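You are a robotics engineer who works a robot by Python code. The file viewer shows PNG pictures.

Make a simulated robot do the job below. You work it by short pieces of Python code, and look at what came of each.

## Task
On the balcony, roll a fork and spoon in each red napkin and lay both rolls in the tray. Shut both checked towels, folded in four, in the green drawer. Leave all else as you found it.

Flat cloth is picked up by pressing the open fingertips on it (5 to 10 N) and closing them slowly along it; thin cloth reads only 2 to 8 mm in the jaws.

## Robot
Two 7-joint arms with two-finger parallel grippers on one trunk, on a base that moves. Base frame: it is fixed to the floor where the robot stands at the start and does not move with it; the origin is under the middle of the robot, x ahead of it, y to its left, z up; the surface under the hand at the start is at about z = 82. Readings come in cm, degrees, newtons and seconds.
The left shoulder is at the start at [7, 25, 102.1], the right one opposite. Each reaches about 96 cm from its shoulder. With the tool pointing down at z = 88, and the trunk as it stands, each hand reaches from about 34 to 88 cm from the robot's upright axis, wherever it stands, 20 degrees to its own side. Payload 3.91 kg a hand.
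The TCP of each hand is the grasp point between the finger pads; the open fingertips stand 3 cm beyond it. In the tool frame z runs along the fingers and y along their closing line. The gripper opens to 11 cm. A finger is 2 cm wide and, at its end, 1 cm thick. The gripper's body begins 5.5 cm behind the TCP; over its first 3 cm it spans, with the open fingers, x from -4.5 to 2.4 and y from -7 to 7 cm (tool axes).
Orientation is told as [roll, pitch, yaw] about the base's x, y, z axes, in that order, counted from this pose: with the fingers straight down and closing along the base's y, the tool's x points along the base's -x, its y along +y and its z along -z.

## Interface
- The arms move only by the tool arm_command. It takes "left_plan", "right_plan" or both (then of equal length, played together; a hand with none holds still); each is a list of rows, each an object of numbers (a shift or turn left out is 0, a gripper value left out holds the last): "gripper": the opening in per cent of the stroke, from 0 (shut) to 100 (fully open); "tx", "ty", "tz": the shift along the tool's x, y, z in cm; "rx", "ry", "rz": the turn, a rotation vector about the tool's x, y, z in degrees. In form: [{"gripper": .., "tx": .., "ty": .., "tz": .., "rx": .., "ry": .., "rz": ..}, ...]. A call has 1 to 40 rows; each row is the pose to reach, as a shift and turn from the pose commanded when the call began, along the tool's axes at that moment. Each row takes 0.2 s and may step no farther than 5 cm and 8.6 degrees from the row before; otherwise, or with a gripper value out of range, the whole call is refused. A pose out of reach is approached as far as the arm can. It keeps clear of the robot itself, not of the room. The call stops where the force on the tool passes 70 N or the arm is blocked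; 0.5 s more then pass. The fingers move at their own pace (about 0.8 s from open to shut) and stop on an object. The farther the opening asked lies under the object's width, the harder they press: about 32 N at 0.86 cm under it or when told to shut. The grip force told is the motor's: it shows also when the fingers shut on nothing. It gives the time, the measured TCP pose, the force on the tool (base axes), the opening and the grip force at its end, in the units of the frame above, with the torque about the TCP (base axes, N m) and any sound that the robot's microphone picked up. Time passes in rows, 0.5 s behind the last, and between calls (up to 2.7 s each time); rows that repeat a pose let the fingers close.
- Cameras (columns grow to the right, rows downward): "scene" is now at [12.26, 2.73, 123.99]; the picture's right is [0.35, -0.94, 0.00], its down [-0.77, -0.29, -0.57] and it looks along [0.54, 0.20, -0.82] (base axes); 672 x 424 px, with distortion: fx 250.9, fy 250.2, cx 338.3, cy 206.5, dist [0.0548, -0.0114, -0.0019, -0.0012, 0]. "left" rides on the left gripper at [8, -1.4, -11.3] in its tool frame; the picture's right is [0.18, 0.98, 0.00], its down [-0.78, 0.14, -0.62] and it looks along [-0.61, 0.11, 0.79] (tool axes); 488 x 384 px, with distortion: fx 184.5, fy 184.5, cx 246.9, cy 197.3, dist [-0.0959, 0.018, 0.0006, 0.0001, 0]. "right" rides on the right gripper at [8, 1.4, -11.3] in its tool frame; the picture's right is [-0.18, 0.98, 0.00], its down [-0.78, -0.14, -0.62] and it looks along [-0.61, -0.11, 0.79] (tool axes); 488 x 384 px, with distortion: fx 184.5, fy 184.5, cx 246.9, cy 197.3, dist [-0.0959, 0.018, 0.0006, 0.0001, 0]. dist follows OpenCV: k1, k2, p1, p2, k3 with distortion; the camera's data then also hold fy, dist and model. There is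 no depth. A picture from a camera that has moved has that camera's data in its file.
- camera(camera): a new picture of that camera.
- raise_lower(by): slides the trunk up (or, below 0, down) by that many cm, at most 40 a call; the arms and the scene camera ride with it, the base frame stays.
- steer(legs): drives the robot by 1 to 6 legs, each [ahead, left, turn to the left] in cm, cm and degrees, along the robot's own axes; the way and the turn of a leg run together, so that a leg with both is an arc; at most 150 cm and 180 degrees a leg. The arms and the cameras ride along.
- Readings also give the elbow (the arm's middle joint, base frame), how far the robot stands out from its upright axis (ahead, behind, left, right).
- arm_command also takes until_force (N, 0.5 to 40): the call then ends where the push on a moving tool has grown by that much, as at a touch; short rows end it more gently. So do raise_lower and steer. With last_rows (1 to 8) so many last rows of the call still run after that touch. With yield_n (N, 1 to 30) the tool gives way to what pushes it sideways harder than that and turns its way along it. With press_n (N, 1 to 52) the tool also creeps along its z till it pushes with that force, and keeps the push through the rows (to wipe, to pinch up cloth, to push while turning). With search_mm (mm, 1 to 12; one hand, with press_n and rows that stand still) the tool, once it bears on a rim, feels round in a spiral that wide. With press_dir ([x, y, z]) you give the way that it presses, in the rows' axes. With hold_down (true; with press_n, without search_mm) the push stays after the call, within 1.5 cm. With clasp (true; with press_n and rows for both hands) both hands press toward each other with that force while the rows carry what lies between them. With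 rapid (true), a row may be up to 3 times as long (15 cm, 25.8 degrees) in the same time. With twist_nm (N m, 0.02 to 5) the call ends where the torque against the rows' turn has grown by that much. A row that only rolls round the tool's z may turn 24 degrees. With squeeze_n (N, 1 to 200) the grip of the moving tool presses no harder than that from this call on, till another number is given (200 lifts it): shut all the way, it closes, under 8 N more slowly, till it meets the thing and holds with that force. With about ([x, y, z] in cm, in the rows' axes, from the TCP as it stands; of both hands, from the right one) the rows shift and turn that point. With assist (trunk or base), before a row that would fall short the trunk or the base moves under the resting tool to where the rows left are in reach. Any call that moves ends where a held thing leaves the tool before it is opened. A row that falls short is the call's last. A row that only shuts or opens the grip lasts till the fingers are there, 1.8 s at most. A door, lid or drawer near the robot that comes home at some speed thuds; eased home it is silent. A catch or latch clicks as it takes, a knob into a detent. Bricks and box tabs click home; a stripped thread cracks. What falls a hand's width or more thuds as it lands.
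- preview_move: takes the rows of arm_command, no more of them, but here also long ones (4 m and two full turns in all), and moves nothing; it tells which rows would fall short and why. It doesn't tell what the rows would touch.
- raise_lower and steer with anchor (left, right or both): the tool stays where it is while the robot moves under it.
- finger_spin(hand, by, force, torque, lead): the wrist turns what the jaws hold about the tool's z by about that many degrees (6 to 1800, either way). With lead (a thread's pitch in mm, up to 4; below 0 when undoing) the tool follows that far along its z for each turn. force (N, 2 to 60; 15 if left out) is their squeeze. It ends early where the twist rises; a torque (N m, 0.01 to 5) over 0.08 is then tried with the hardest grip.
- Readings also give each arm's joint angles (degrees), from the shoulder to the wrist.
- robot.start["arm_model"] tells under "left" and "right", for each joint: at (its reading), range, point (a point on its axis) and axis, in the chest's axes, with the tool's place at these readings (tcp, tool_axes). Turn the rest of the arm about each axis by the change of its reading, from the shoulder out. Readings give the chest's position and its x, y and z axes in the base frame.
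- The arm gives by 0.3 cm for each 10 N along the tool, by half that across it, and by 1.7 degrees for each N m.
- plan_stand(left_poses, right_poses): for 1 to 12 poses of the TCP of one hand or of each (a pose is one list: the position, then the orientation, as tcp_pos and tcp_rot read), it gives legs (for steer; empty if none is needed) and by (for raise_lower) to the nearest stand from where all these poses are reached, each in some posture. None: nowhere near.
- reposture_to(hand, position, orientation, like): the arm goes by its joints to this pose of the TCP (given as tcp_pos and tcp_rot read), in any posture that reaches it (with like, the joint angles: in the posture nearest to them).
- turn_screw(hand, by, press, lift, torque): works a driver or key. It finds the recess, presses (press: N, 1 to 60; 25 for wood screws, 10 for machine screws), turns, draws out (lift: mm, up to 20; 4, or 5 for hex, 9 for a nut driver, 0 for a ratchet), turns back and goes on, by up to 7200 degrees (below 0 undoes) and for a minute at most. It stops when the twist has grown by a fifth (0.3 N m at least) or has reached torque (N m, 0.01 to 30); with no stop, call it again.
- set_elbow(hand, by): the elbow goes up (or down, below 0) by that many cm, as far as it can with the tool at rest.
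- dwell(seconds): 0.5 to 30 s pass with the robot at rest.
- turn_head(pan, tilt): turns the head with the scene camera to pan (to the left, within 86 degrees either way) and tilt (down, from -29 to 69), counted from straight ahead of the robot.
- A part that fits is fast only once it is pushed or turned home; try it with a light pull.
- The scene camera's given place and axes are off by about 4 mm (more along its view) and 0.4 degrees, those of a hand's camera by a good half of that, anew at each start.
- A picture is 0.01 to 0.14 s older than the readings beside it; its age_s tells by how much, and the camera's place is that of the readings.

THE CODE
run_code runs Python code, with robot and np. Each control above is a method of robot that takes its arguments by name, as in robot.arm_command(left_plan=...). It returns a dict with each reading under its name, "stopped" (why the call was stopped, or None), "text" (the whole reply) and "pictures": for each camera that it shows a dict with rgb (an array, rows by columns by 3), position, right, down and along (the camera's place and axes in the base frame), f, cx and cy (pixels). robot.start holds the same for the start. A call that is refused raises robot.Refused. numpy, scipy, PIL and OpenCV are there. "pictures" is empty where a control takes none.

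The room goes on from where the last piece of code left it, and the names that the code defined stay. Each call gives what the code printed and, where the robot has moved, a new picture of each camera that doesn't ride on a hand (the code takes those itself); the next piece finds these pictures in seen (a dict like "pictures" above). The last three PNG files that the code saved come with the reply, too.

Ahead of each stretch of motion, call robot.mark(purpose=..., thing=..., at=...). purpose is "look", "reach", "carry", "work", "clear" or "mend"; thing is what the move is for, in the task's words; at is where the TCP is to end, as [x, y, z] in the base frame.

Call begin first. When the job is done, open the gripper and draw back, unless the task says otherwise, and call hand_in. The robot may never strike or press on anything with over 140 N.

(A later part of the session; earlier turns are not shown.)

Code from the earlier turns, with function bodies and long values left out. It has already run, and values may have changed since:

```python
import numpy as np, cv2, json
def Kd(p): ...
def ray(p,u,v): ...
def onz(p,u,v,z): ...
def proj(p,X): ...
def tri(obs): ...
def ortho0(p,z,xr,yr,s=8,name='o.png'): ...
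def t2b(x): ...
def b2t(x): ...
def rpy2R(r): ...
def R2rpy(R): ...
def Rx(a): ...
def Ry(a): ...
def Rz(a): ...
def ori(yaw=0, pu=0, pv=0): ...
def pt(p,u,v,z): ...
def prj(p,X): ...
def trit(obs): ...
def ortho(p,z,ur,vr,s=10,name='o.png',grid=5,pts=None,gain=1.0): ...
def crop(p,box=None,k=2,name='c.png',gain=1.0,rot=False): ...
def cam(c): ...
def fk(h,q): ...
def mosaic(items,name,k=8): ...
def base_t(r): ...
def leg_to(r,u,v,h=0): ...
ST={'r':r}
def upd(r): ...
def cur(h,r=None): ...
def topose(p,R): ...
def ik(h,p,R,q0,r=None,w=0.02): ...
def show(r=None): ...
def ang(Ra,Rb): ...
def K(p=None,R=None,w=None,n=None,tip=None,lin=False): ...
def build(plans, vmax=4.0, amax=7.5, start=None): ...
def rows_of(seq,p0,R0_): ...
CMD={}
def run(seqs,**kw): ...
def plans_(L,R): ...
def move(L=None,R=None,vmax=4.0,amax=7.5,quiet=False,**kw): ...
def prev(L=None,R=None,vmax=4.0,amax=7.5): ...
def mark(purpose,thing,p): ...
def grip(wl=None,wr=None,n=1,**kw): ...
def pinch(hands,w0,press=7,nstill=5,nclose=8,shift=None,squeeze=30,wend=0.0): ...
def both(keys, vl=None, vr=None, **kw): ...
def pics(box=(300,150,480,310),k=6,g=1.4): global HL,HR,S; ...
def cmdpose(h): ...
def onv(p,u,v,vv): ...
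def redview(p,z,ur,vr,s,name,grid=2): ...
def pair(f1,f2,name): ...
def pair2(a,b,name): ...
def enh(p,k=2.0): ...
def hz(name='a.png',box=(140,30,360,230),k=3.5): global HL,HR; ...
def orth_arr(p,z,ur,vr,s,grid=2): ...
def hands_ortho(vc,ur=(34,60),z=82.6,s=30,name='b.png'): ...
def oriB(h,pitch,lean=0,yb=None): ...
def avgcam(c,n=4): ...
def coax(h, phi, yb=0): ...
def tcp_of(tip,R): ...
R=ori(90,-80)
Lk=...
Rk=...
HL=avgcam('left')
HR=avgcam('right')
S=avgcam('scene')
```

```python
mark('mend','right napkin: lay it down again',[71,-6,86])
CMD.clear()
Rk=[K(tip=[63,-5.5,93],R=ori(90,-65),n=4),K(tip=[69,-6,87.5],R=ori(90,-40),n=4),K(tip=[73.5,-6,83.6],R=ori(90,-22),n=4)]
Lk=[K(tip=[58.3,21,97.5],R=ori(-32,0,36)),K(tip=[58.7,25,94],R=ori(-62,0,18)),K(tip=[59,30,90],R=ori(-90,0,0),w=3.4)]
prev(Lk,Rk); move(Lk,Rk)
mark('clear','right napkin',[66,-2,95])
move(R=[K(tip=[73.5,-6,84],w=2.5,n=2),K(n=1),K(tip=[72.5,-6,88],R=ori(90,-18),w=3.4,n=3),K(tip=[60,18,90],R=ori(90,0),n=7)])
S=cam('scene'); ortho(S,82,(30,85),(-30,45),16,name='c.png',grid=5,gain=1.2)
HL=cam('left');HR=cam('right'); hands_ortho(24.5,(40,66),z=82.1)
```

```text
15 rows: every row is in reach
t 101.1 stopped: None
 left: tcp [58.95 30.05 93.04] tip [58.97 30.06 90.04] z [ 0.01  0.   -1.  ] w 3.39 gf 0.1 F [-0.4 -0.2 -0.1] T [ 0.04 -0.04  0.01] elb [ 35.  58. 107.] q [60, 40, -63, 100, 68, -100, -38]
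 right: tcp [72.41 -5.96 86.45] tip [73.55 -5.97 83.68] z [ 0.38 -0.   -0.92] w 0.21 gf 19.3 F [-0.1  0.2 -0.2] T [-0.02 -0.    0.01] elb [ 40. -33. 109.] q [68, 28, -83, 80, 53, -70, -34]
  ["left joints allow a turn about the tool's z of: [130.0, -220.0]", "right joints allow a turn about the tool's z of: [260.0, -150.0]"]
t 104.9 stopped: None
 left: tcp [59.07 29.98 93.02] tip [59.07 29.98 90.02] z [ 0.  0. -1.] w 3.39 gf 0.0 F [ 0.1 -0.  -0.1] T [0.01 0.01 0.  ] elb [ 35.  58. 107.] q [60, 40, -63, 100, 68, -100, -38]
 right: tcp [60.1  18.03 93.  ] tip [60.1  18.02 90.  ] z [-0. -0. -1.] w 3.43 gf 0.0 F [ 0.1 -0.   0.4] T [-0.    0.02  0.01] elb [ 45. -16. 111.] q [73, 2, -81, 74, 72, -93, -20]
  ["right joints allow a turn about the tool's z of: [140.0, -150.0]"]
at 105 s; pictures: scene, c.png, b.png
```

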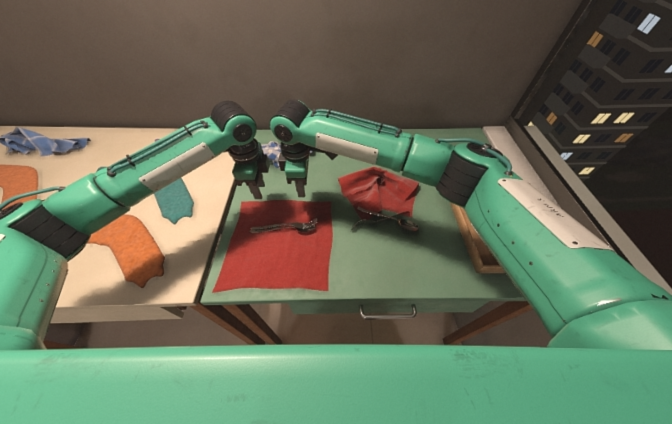

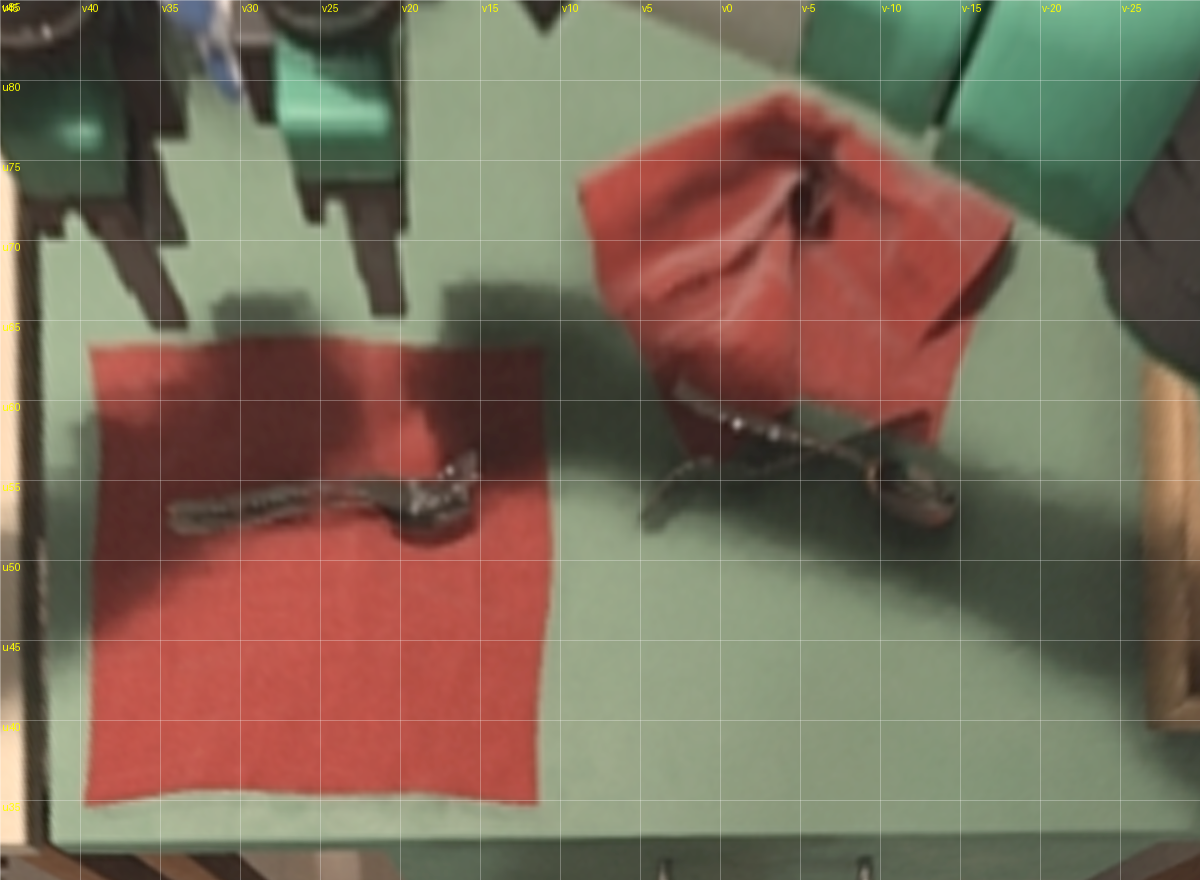

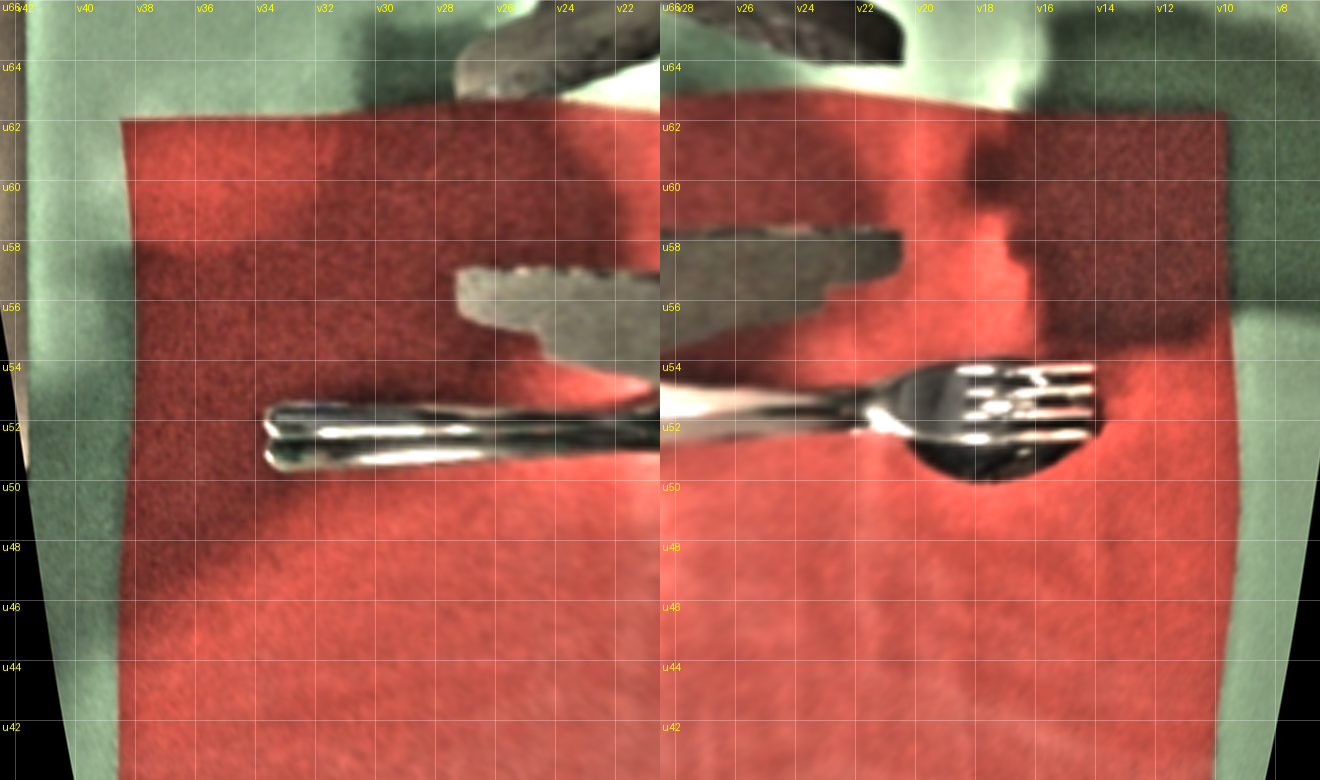

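```python
def pinch(hands,w0,press=7,nstill=3,nclose=6,shift=None):
    s={}
    for h in hands:
        p,R=cmdpose(h); d=np.zeros(3) if shift is None else np.array(shift[h] if isinstance(shift,dict) else shift,float)
        ws=list(np.linspace(w0,1.3,nclose)[1:])+[0.0]
        s[h]=[(p,R,None)]*nstill+[(p+d*(w0-w)/w0,R,w) for w in ws]+[(p+d,R,None)]*3
    r=run(s,press_n=press,squeeze_n=200); show(r); return r
VL,VR=33.0,15.5
mark('reach','far edge of the left napkin',[60,VR,85])
move(L=[K(tip=[59.8,32.6,85],w=3.2,n=3),K(tip=[59.9,VL,82.3],n=3)],R=[K(tip=[60,15.8,85],w=3.2),K(tip=[60.0,VR,82.2])],squeeze_n=200)
r=pinch(['left','right'],3.2,shift=[-1.3,0,0])
hz('a.png')
```

```text
t 107.3 stopped: None
 left: tcp [59.89 32.98 85.38] tip [59.89 32.97 82.38] z [-0. -0. -1.] w 3.11 gf 0.0 F [-0.1  0.3  0.1] T [-0.03 -0.01  0.  ] elb [ 33.  59. 104.] q [54, 41, -64, 94, 64, -92, -43]
 right: tcp [60.03 15.45 85.32] tip [60.02 15.45 82.32] z [-0.  0. -1.] w 3.11 gf 0.1 F [0.1 0.2 0.1] T [-0.04  0.02  0.01] elb [ 44. -18. 107.] q [68, 5, -84, 74, 67, -87, -22]
  ["left joints allow a turn about the tool's z of: [130.0, -240.0]", "right joints allow a turn about the tool's z of: [220.0, -150.0]"]
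t 109.9 stopped: None
 left: tcp [58.72 32.94 84.88] tip [58.74 32.92 81.88] z [ 0.01 -0.01 -1.  ] w 0.7 gf 13.7 F [ 1.  -1.2  8.4] T [ 0.01 -0.03 -0.01] elb [ 32.  59. 104.] q [53, 42, -64, 96, 63, -91, -42]
 right: tcp [58.83 15.48 84.81] tip [58.83 15.5  81.81] z [-0.    0.01 -1.  ] w 0.42 gf 4.1 F [1.5 1.3 7. ] T [-0.04 -0.07  0.02] elb [ 43. -18. 106.] q [67, 6, -84, 76, 67, -87, -21]
  ["left joints allow a turn about the tool's z of: [130.0, -240.0]", "right joints allow a turn about the tool's z of: [220.0, -150.0]"]
at 110 s; pictures: scene, a.png
```

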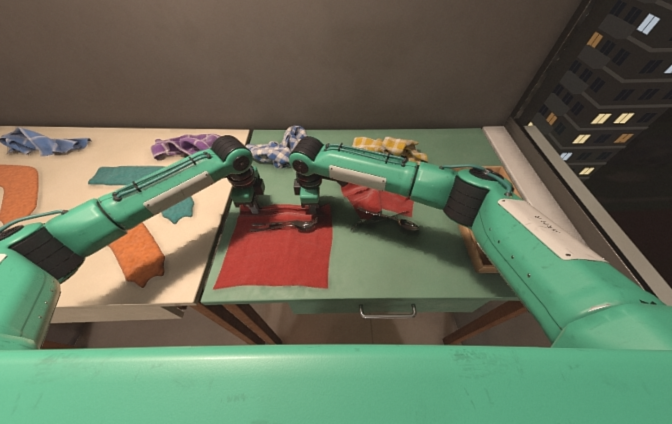

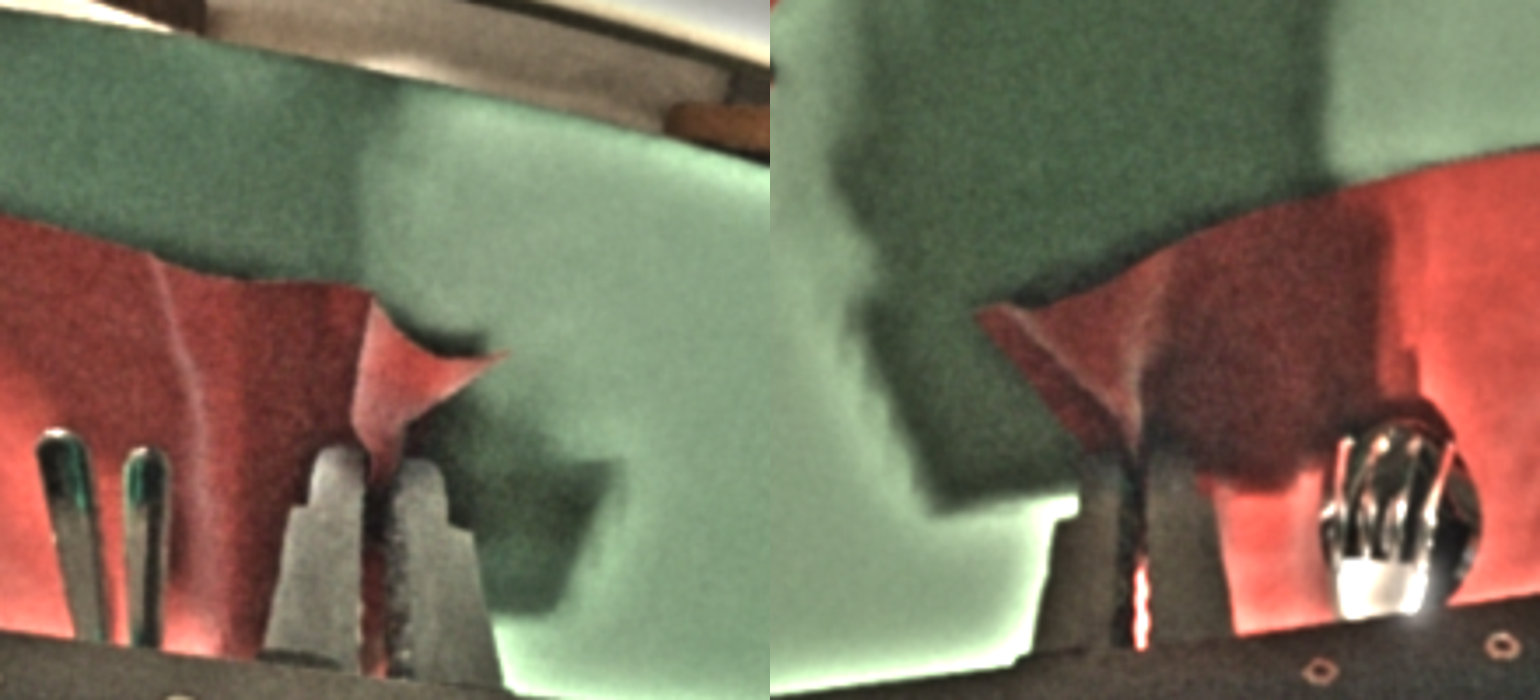

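```python
mark('work','left napkin: far edge over the cutlery',[58.8,VR,85.1])
r=move(L=[K(tip=[58.7,VL,82.0],w=0,n=1),K(n=3)],R=[K(tip=[58.8,VR,81.93],w=0,n=1),K(n=3)],squeeze_n=25)
hz('a.png')
```

```text
t 110.8 stopped: None
 left: tcp [58.56 33.01 84.91] tip [58.57 33.01 81.91] z [ 0.  0. -1.] w 0.59 gf 24.3 F [ 0.  -1.2  0.4] T [-0.04 -0.02  0.  ] elb [ 32.  59. 104.] q [53, 42, -64, 96, 63, -91, -42]
 right: tcp [58.78 15.5  84.82] tip [58.78 15.51 81.82] z [ 0.    0.01 -1.  ] w 0.17 gf 29.2 F [0.7 1.1 2.5] T [-0.01 -0.03  0.01] elb [ 43. -19. 106.] q [67, 6, -84, 76, 67, -87, -21]
  ["left joints allow a turn about the tool's z of: [130.0, -230.0]", "right joints allow a turn about the tool's z of: [220.0, -150.0]"]
at 111 s; pictures: scene, a.png
```

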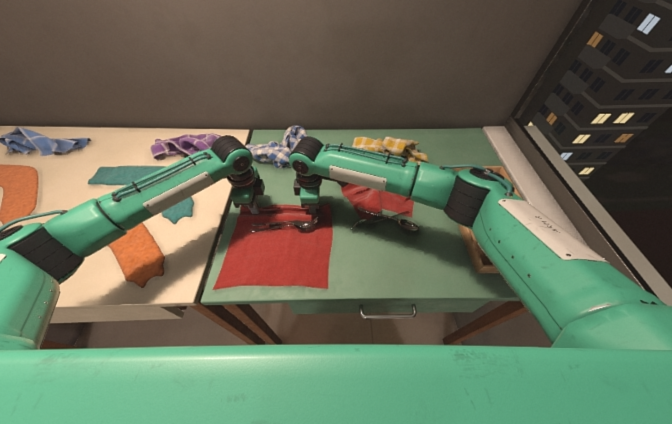

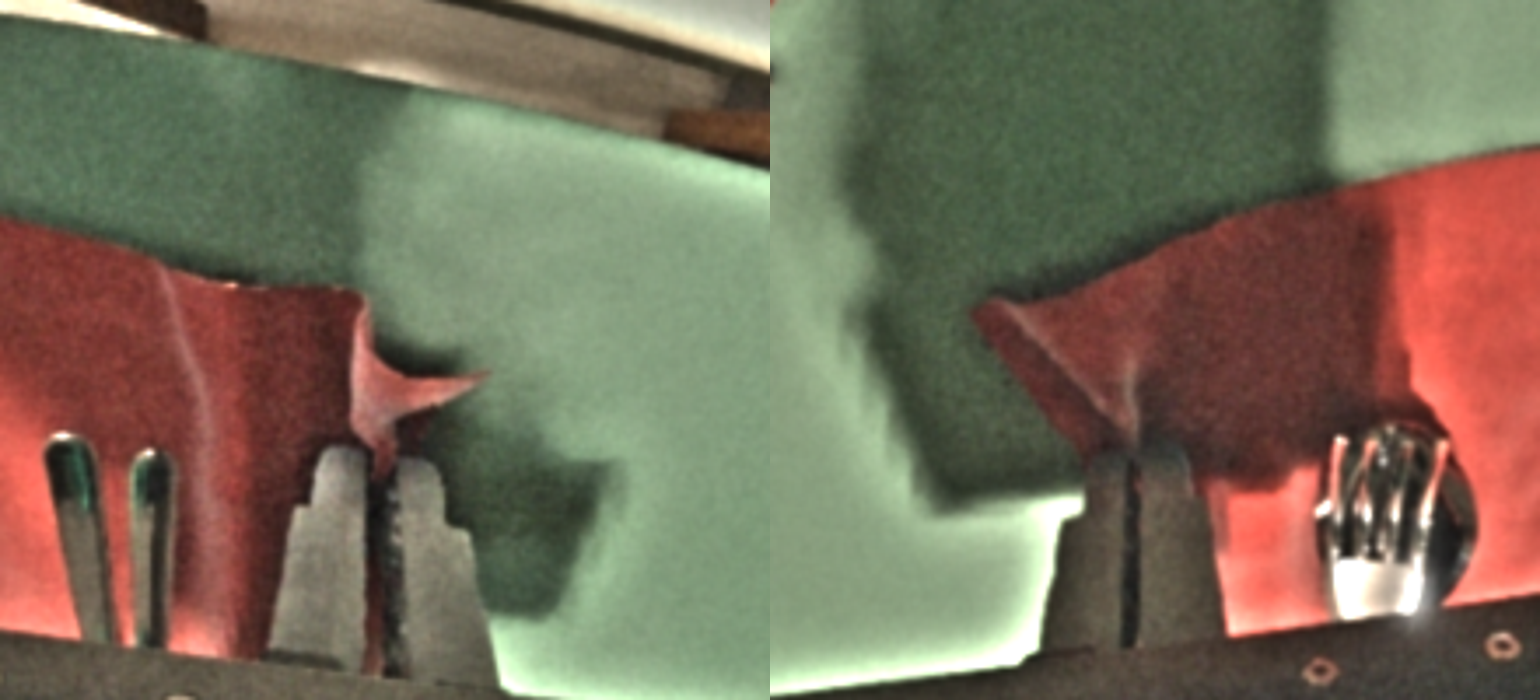

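```python
mark('work','left napkin: far edge over the cutlery',[47,VR,86.5])
CMD.clear()
both([(58.2,84,-7,None,2),(56,85.9,-18,None,2),(53,86.1,-33,None,3),(50.4,85.3,-47,None,2),(48.8,84.3,-54,None,2)])
hz('a.png'); S=cam('scene'); crop(S,(190,150,370,310),6,name='c.png',gain=1.3)
```

```text
t 113.4 stopped: None
 left: tcp [46.3  33.02 86.12] tip [48.73 33.01 84.36] z [ 0.81 -0.   -0.59] w 0.59 gf 24.5 F [ 0.6 -0.6 -1.6] T [-0.12 -0.13 -0.13] elb [ 18.  67. 103.] q [27, 59, -70, 133, -11, -71, -6]
 right: tcp [46.22 15.54 86.09] tip [48.64 15.54 84.32] z [ 0.81  0.   -0.59] w 0.17 gf 29.6 F [-0.   1.7 -0.3] T [ 0.04 -0.03  0.08] elb [ 43. -19. 105.] q [65, 6, -110, 112, 8, -101, 21]
  ["left joints allow a turn about the tool's z of: [210.0, -270.0]", "right joints allow a turn about the tool's z of: [220.0, -160.0]"]
at 115 s; pictures: scene, a.png, c.png
```

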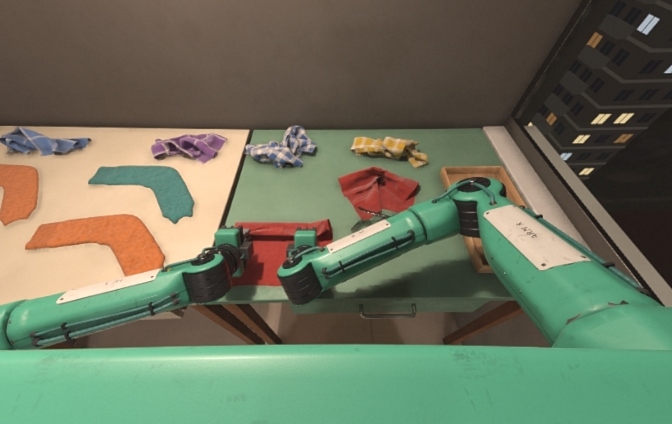

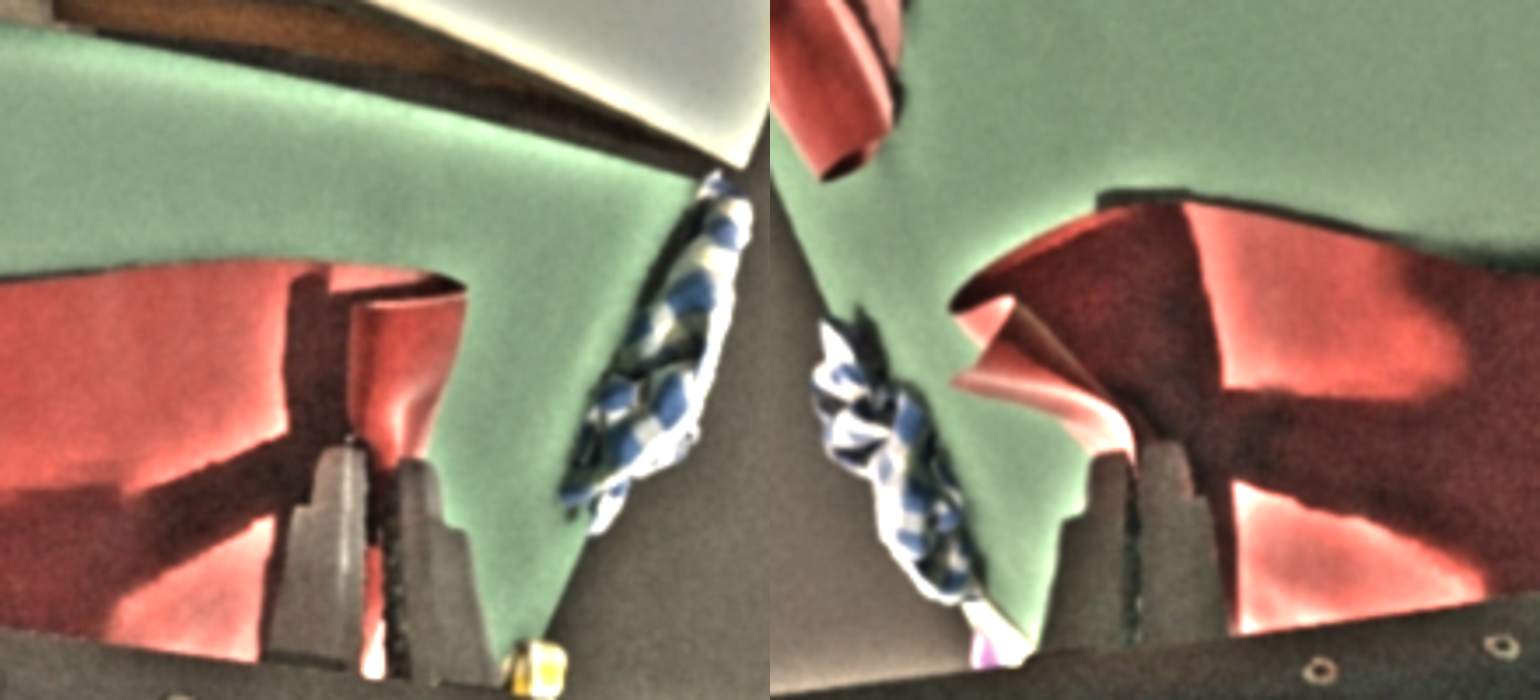

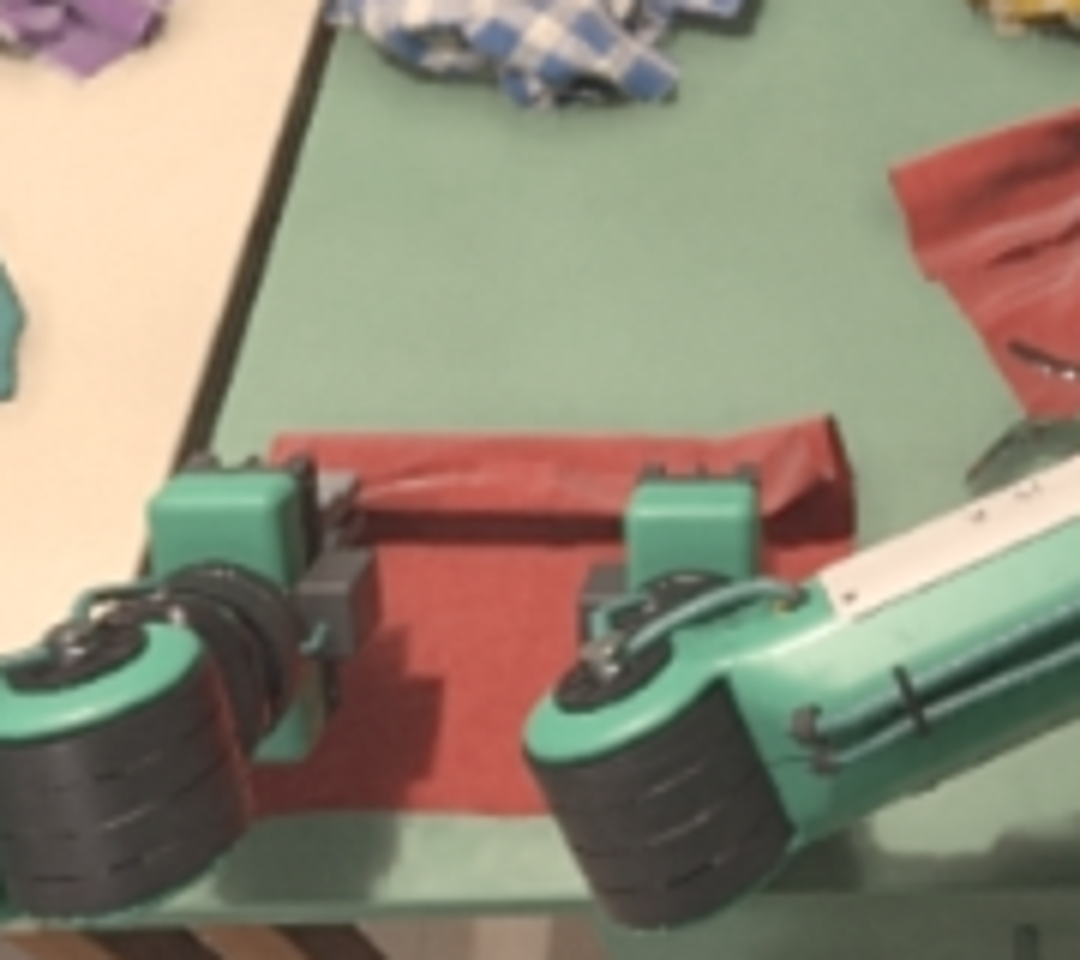

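```python
both([(47.5,83.2,-50,None,2)],quiet=True)
mark('clear','left napkin edge',[40,VR,90])
both([(47.3,83.6,-50,1.9,2),(47.2,83.7,-50,2.0,1),(45.3,85.2,-43,2.6,2),(42.5,87.5,-20,3.2,4),(40,87.5,0,3.4,3)],squeeze_n=200)
hz('a.png',box=(100,20,400,260),k=2.6); hands_ortho(24.5,(30,58),z=82.3); S=cam('scene'); crop(S,(190,150,370,310),6,name='c.png',gain=1.3)
```

```text
t 122.2 stopped: None
 left: tcp [39.97 33.05 90.46] tip [40.   33.04 87.46] z [ 0.01 -0.   -1.  ] w 3.46 gf 0.1 F [-0.  -0.1  0. ] T [ 0.01 -0.01 -0.01] elb [ 24.  66. 106.] q [45, 57, -62, 132, 65, -96, -22]
 right: tcp [39.92 15.47 90.45] tip [39.94 15.48 87.45] z [ 0.01  0.   -1.  ] w 3.46 gf 0.0 F [-0.1  0.4  0.2] T [-0.05  0.    0.01] elb [ 42. -21. 104.] q [64, 10, -85, 111, 65, -99, 7]
  ["left joints allow a turn about the tool's z of: [150.0, -200.0]", "right joints allow a turn about the tool's z of: [170.0, -180.0]"]
at 122 s; pictures: scene, a.png, b.png, c.png
```

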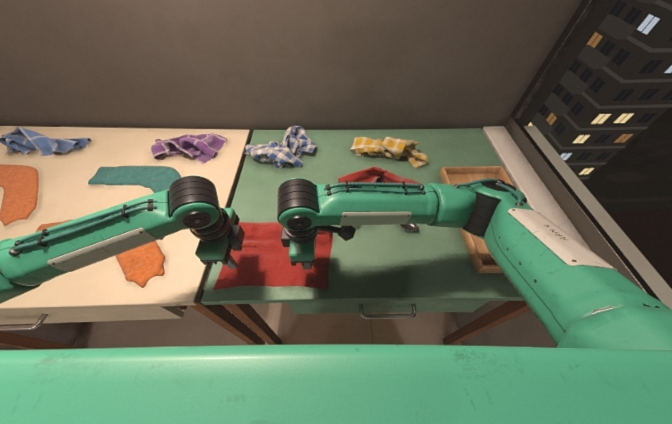

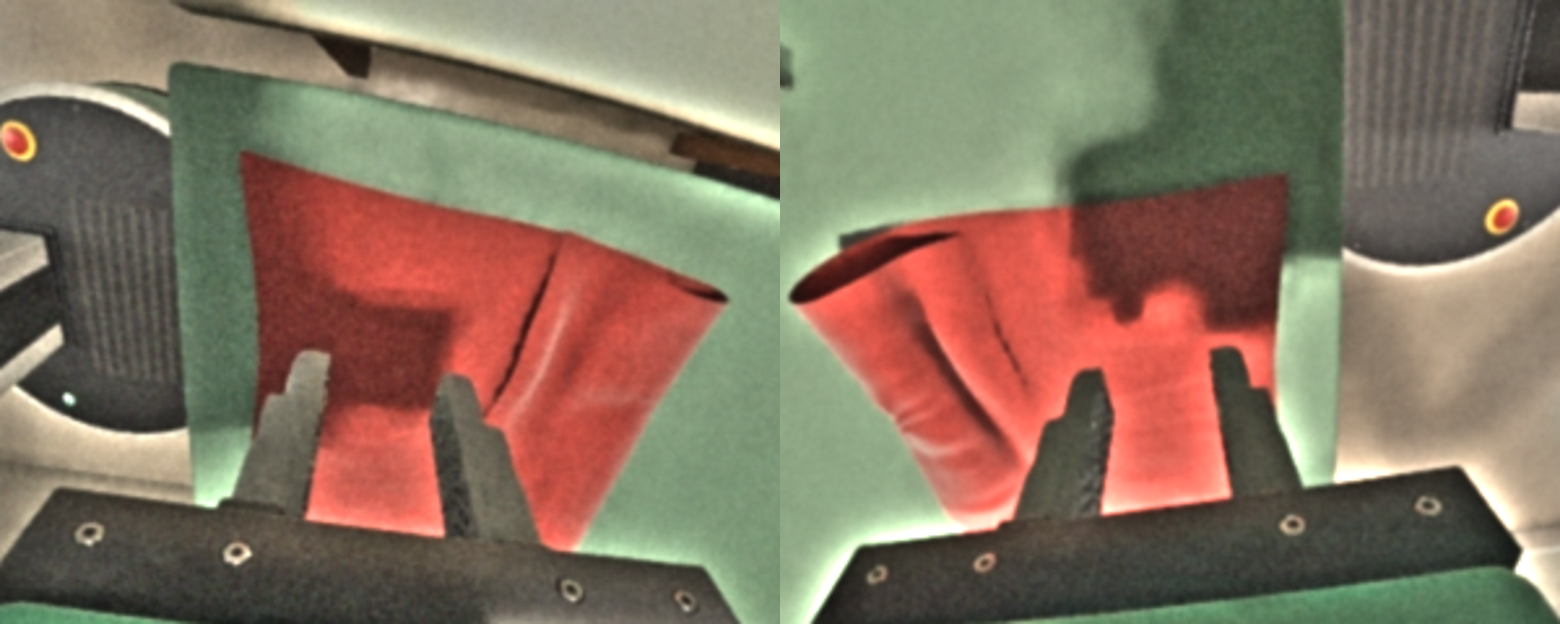

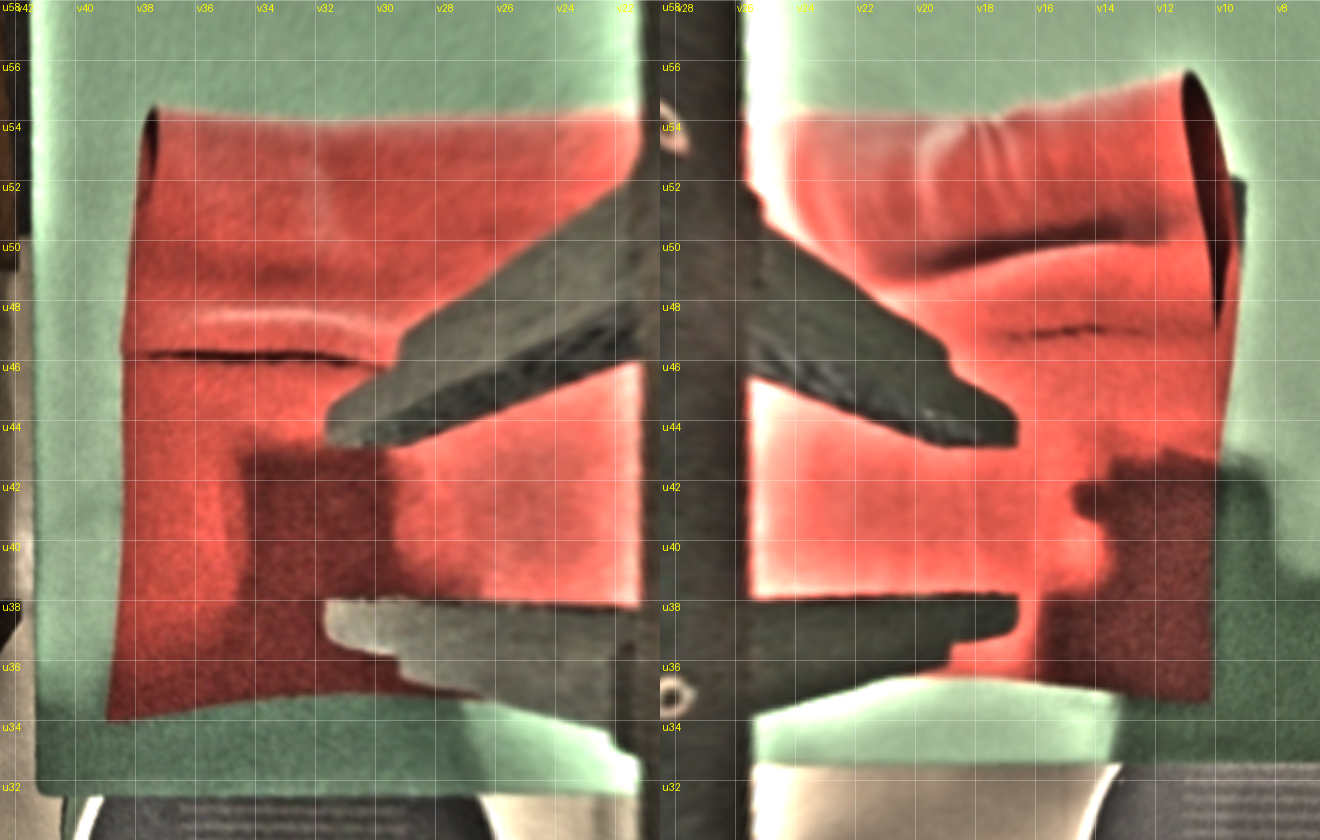

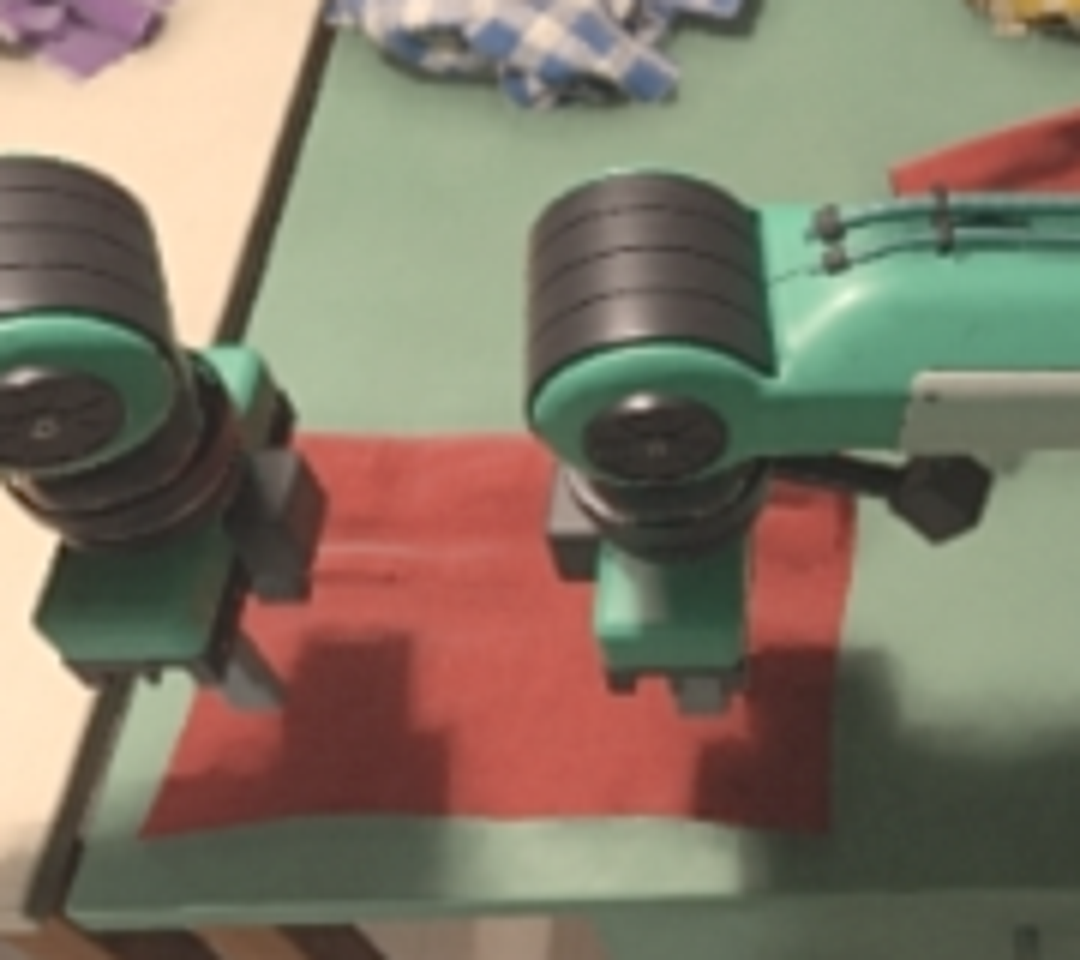

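```python
def pinch(hands,w0,press=7,nstill=3,nclose=8,shift=None,squeeze=25,press_dir=None):
    s={}
    for h in hands:
        p,R=cmdpose(h); d=0.1*R[:,1] if shift is None else np.array(shift[h] if isinstance(shift,dict) else shift,float)
        ws=list(np.linspace(w0,1.3,nclose)[1:])+[0.0]
        s[h]=[(p,R,None)]*nstill+[(p+d*(i+1)/nclose,R,w) for i,w in enumerate(ws)]+[(p+d,R,None)]*6
    kw={} if press_dir is None else {'press_dir':press_dir}
    r=run(s,press_n=press,squeeze_n=squeeze,**kw); show(r); return r
mark('reach','near edge of the left napkin',[37.5,VR,85])
move(L=[K(tip=[37.3,VL,84.2],n=2),K(tip=[37.0,VL,82.25],n=2)],R=[K(tip=[37.8,VR,84.2]),K(tip=[37.5,VR,82.2])],quiet=True)
r=pinch(['left','right'],3.4,shift=[0.6,0,0])
hz('a.png',box=(100,20,400,260),k=2.6)
both([(37.8,84,0,None,2),(40.5,88,3,None,2),(45,90.6,8,None,2),(50,90.2,14,None,2),(54,87,20,None,2),(55.8,84,25,None,2)],pre=True)
```

```text
t 128.7 stopped: None
 left: tcp [37.53 33.01 84.99] tip [37.55 33.   81.99] z [ 0.01 -0.   -1.  ] w 0.17 gf 31.9 F [-0.2 -1.3  7.3] T [-0.05  0.03  0.  ] elb [ 22.  67. 105.] q [38, 58, -66, 132, 56, -90, -22]
 right: tcp [38.03 15.52 84.85] tip [38.05 15.53 81.85] z [ 0.01  0.   -1.  ] w 0.17 gf 28.0 F [0.4 2.2 6.6] T [0.02 0.06 0.01] elb [ 41. -22. 102.] q [59, 10, -89, 110, 59, -95, 7]
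  ["left joints allow a turn about the tool's z of: [160.0, -210.0]", "right joints allow a turn about the tool's z of: [180.0, -190.0]"]
12 rows: every row is in reach
at 129 s; pictures: scene, a.png
```

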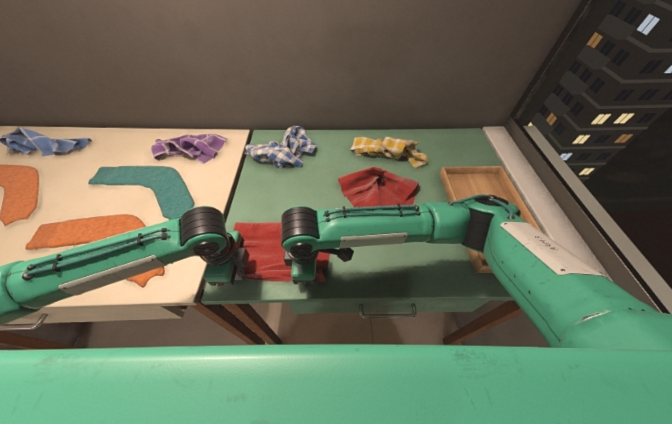

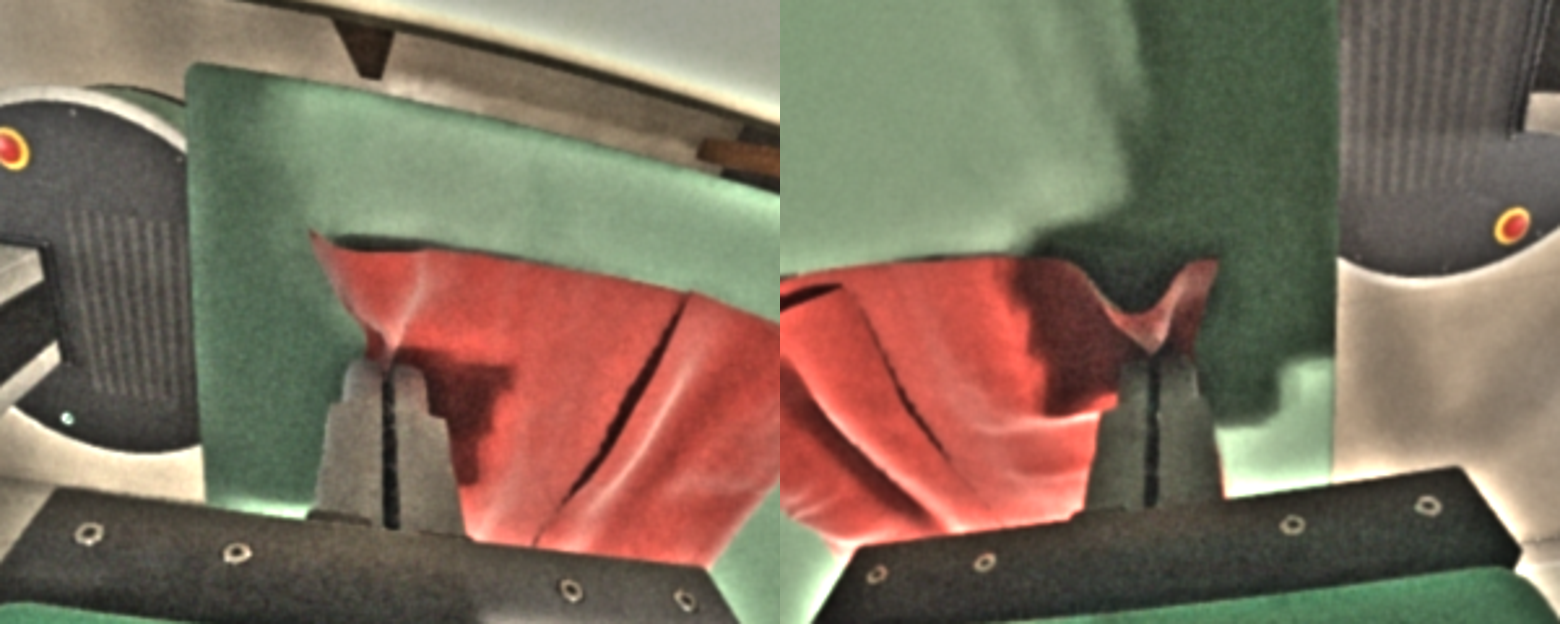

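```python
print('flap end',pt(HL,(100+690/2.6),(20+292/2.6),82.2).round(1), pt(HR,(100+(843-780)/2.6),(20+287/2.6),82.3).round(1))
mark('work','left napkin: wind the long side over',[50,VR,93])
CMD.clear()
both([(38.3,84.3,0,None,2),(41,88.4,3,None,2),(45.5,91,8,None,2),(50.5,90.8,14,None,2)])
hz('a.png',box=(100,20,400,260),k=2.6); S=cam('scene'); crop(S,(190,150,370,310),6,name='c.png',gain=1.3)
```

```text
flap end [46.2 38.3 82.2] [46.8 10.  82.3]
t 131.0 stopped: None
 left: tcp [51.27 32.96 93.69] tip [50.54 32.96 90.78] z [-0.24  0.   -0.97] w 0.17 gf 32.2 F [-0.3 -0.3  0.3] T [ 0.03 -0.06 -0.01] elb [ 33.  62. 110.] q [63, 47, -70, 106, 84, -103, -33]
 right: tcp [51.29 15.48 93.54] tip [50.57 15.48 90.63] z [-0.24 -0.   -0.97] w 0.17 gf 28.0 F [-0.2  0.3  0.1] T [-0.03 -0.05  0.01] elb [ 44. -19. 108.] q [68, 7, -76, 86, 80, -102, -13]
  ["left joints allow a turn about the tool's z of: [130.0, -200.0]", "right joints allow a turn about the tool's z of: [190.0, -150.0]"]
at 131 s; pictures: scene, a.png, c.png
```

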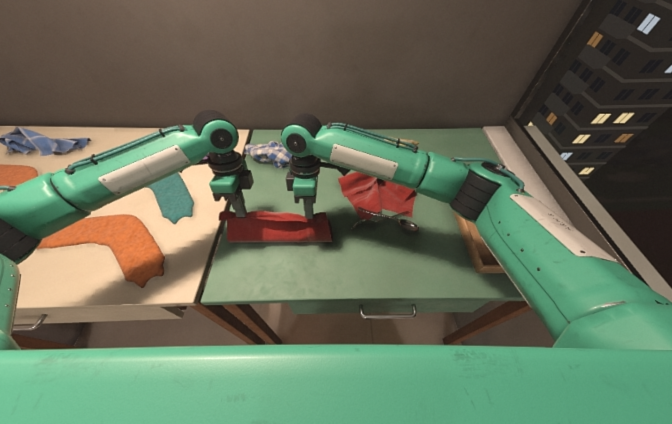

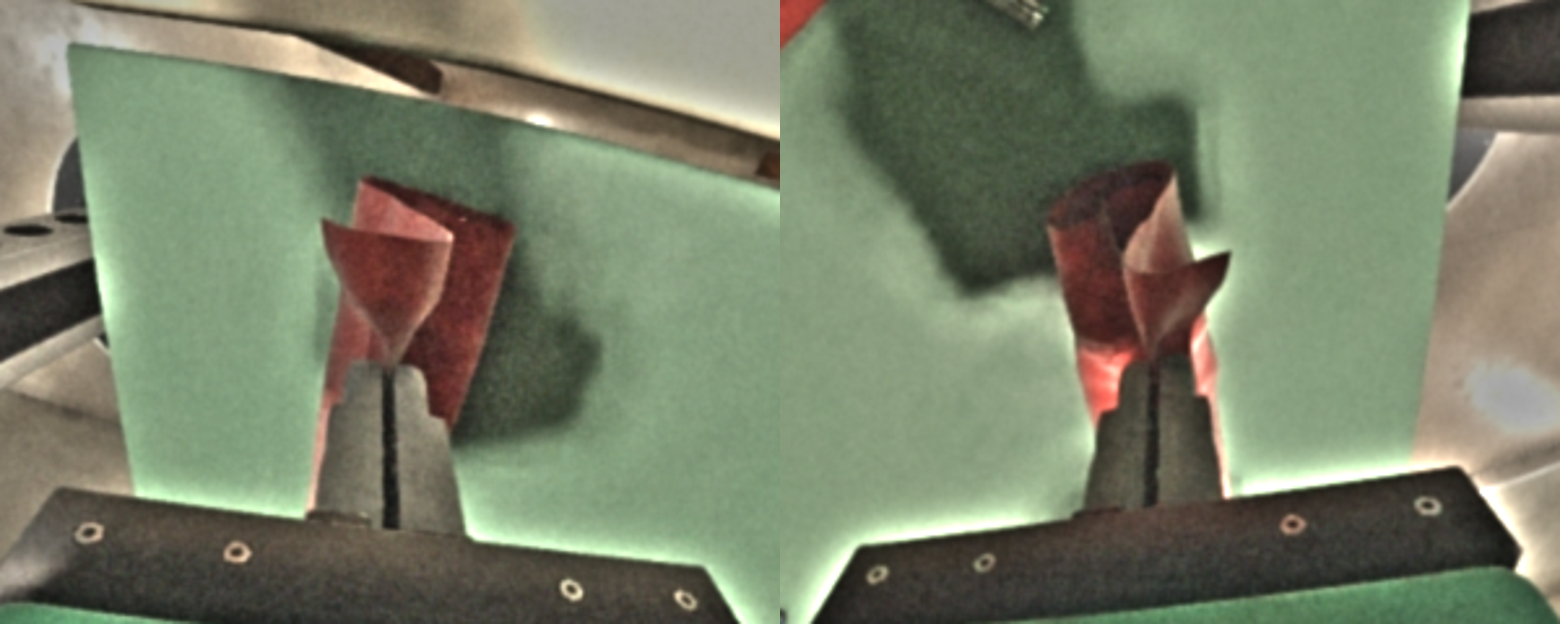

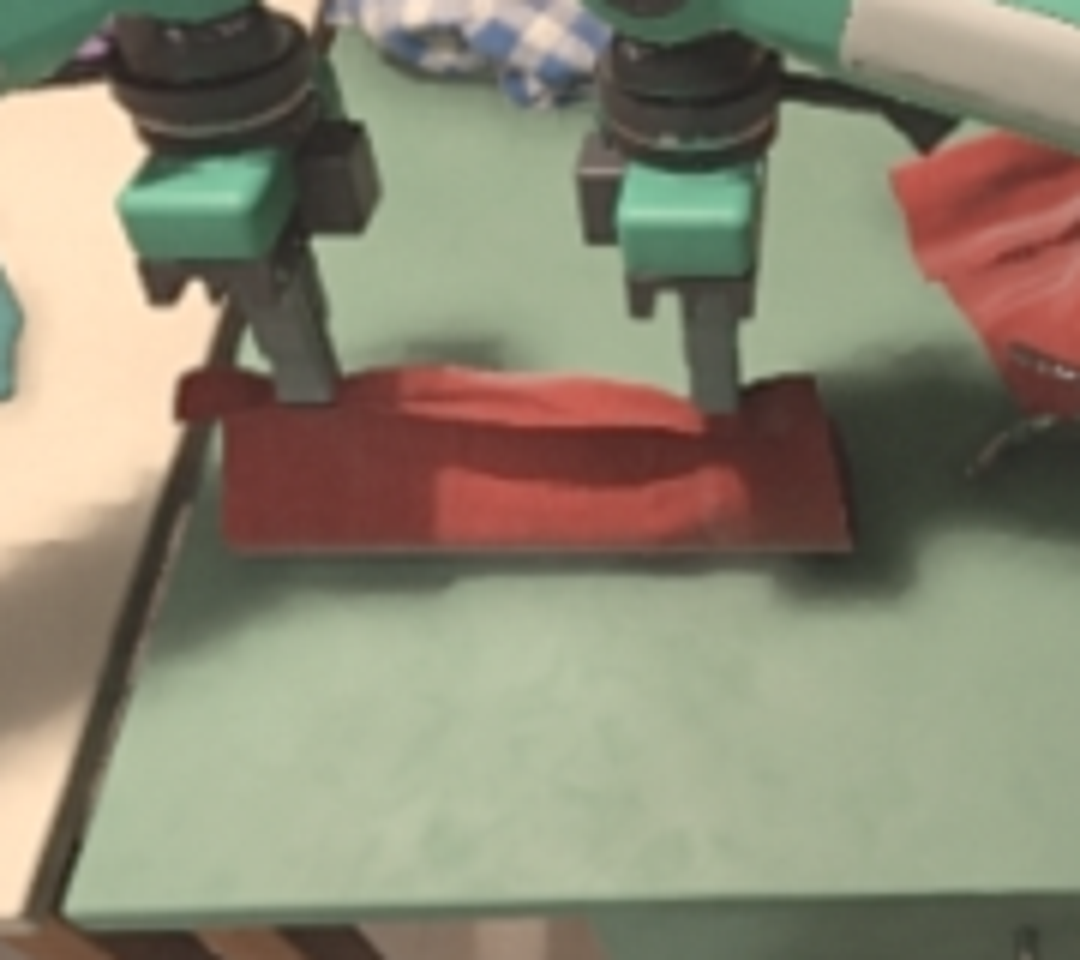

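```python
mark('work','left napkin: wind the long side over',[58,VR,86.5])
both([(54.6,88.6,20,None,2),(57.0,85.8,24,None,2),(57.6,83.8,26,None,2)])
hz('a.png',box=(100,20,400,260),k=2.6); S=cam('scene'); crop(S,(190,150,370,310),6,name='c.png',gain=1.3); hands_ortho(24.5,(42,66),z=83.2)
```

```text
t 132.9 stopped: None
 left: tcp [58.87 33.04 86.6 ] tip [57.55 33.05 83.9 ] z [-0.44  0.01 -0.9 ] w 0.17 gf 32.1 F [-0.2 -0.2  0.8] T [ 0.   -0.09 -0.01] elb [ 38.  55. 108.] q [65, 35, -76, 77, 87, -104, -48]
 right: tcp [58.91 15.49 86.38] tip [57.59 15.49 83.69] z [-0.44 -0.   -0.9 ] w 0.17 gf 28.7 F [-0.2  0.6  0.4] T [-0.04 -0.07  0.04] elb [ 43. -13. 107.] q [66, -2, -77, 54, 84, -102, -35]
  ["left joints allow a turn about the tool's z of: [120.0, -220.0]", "right joints allow a turn about the tool's z of: [210.0, -130.0]"]
at 133 s; pictures: scene, a.png, c.png, b.png
```

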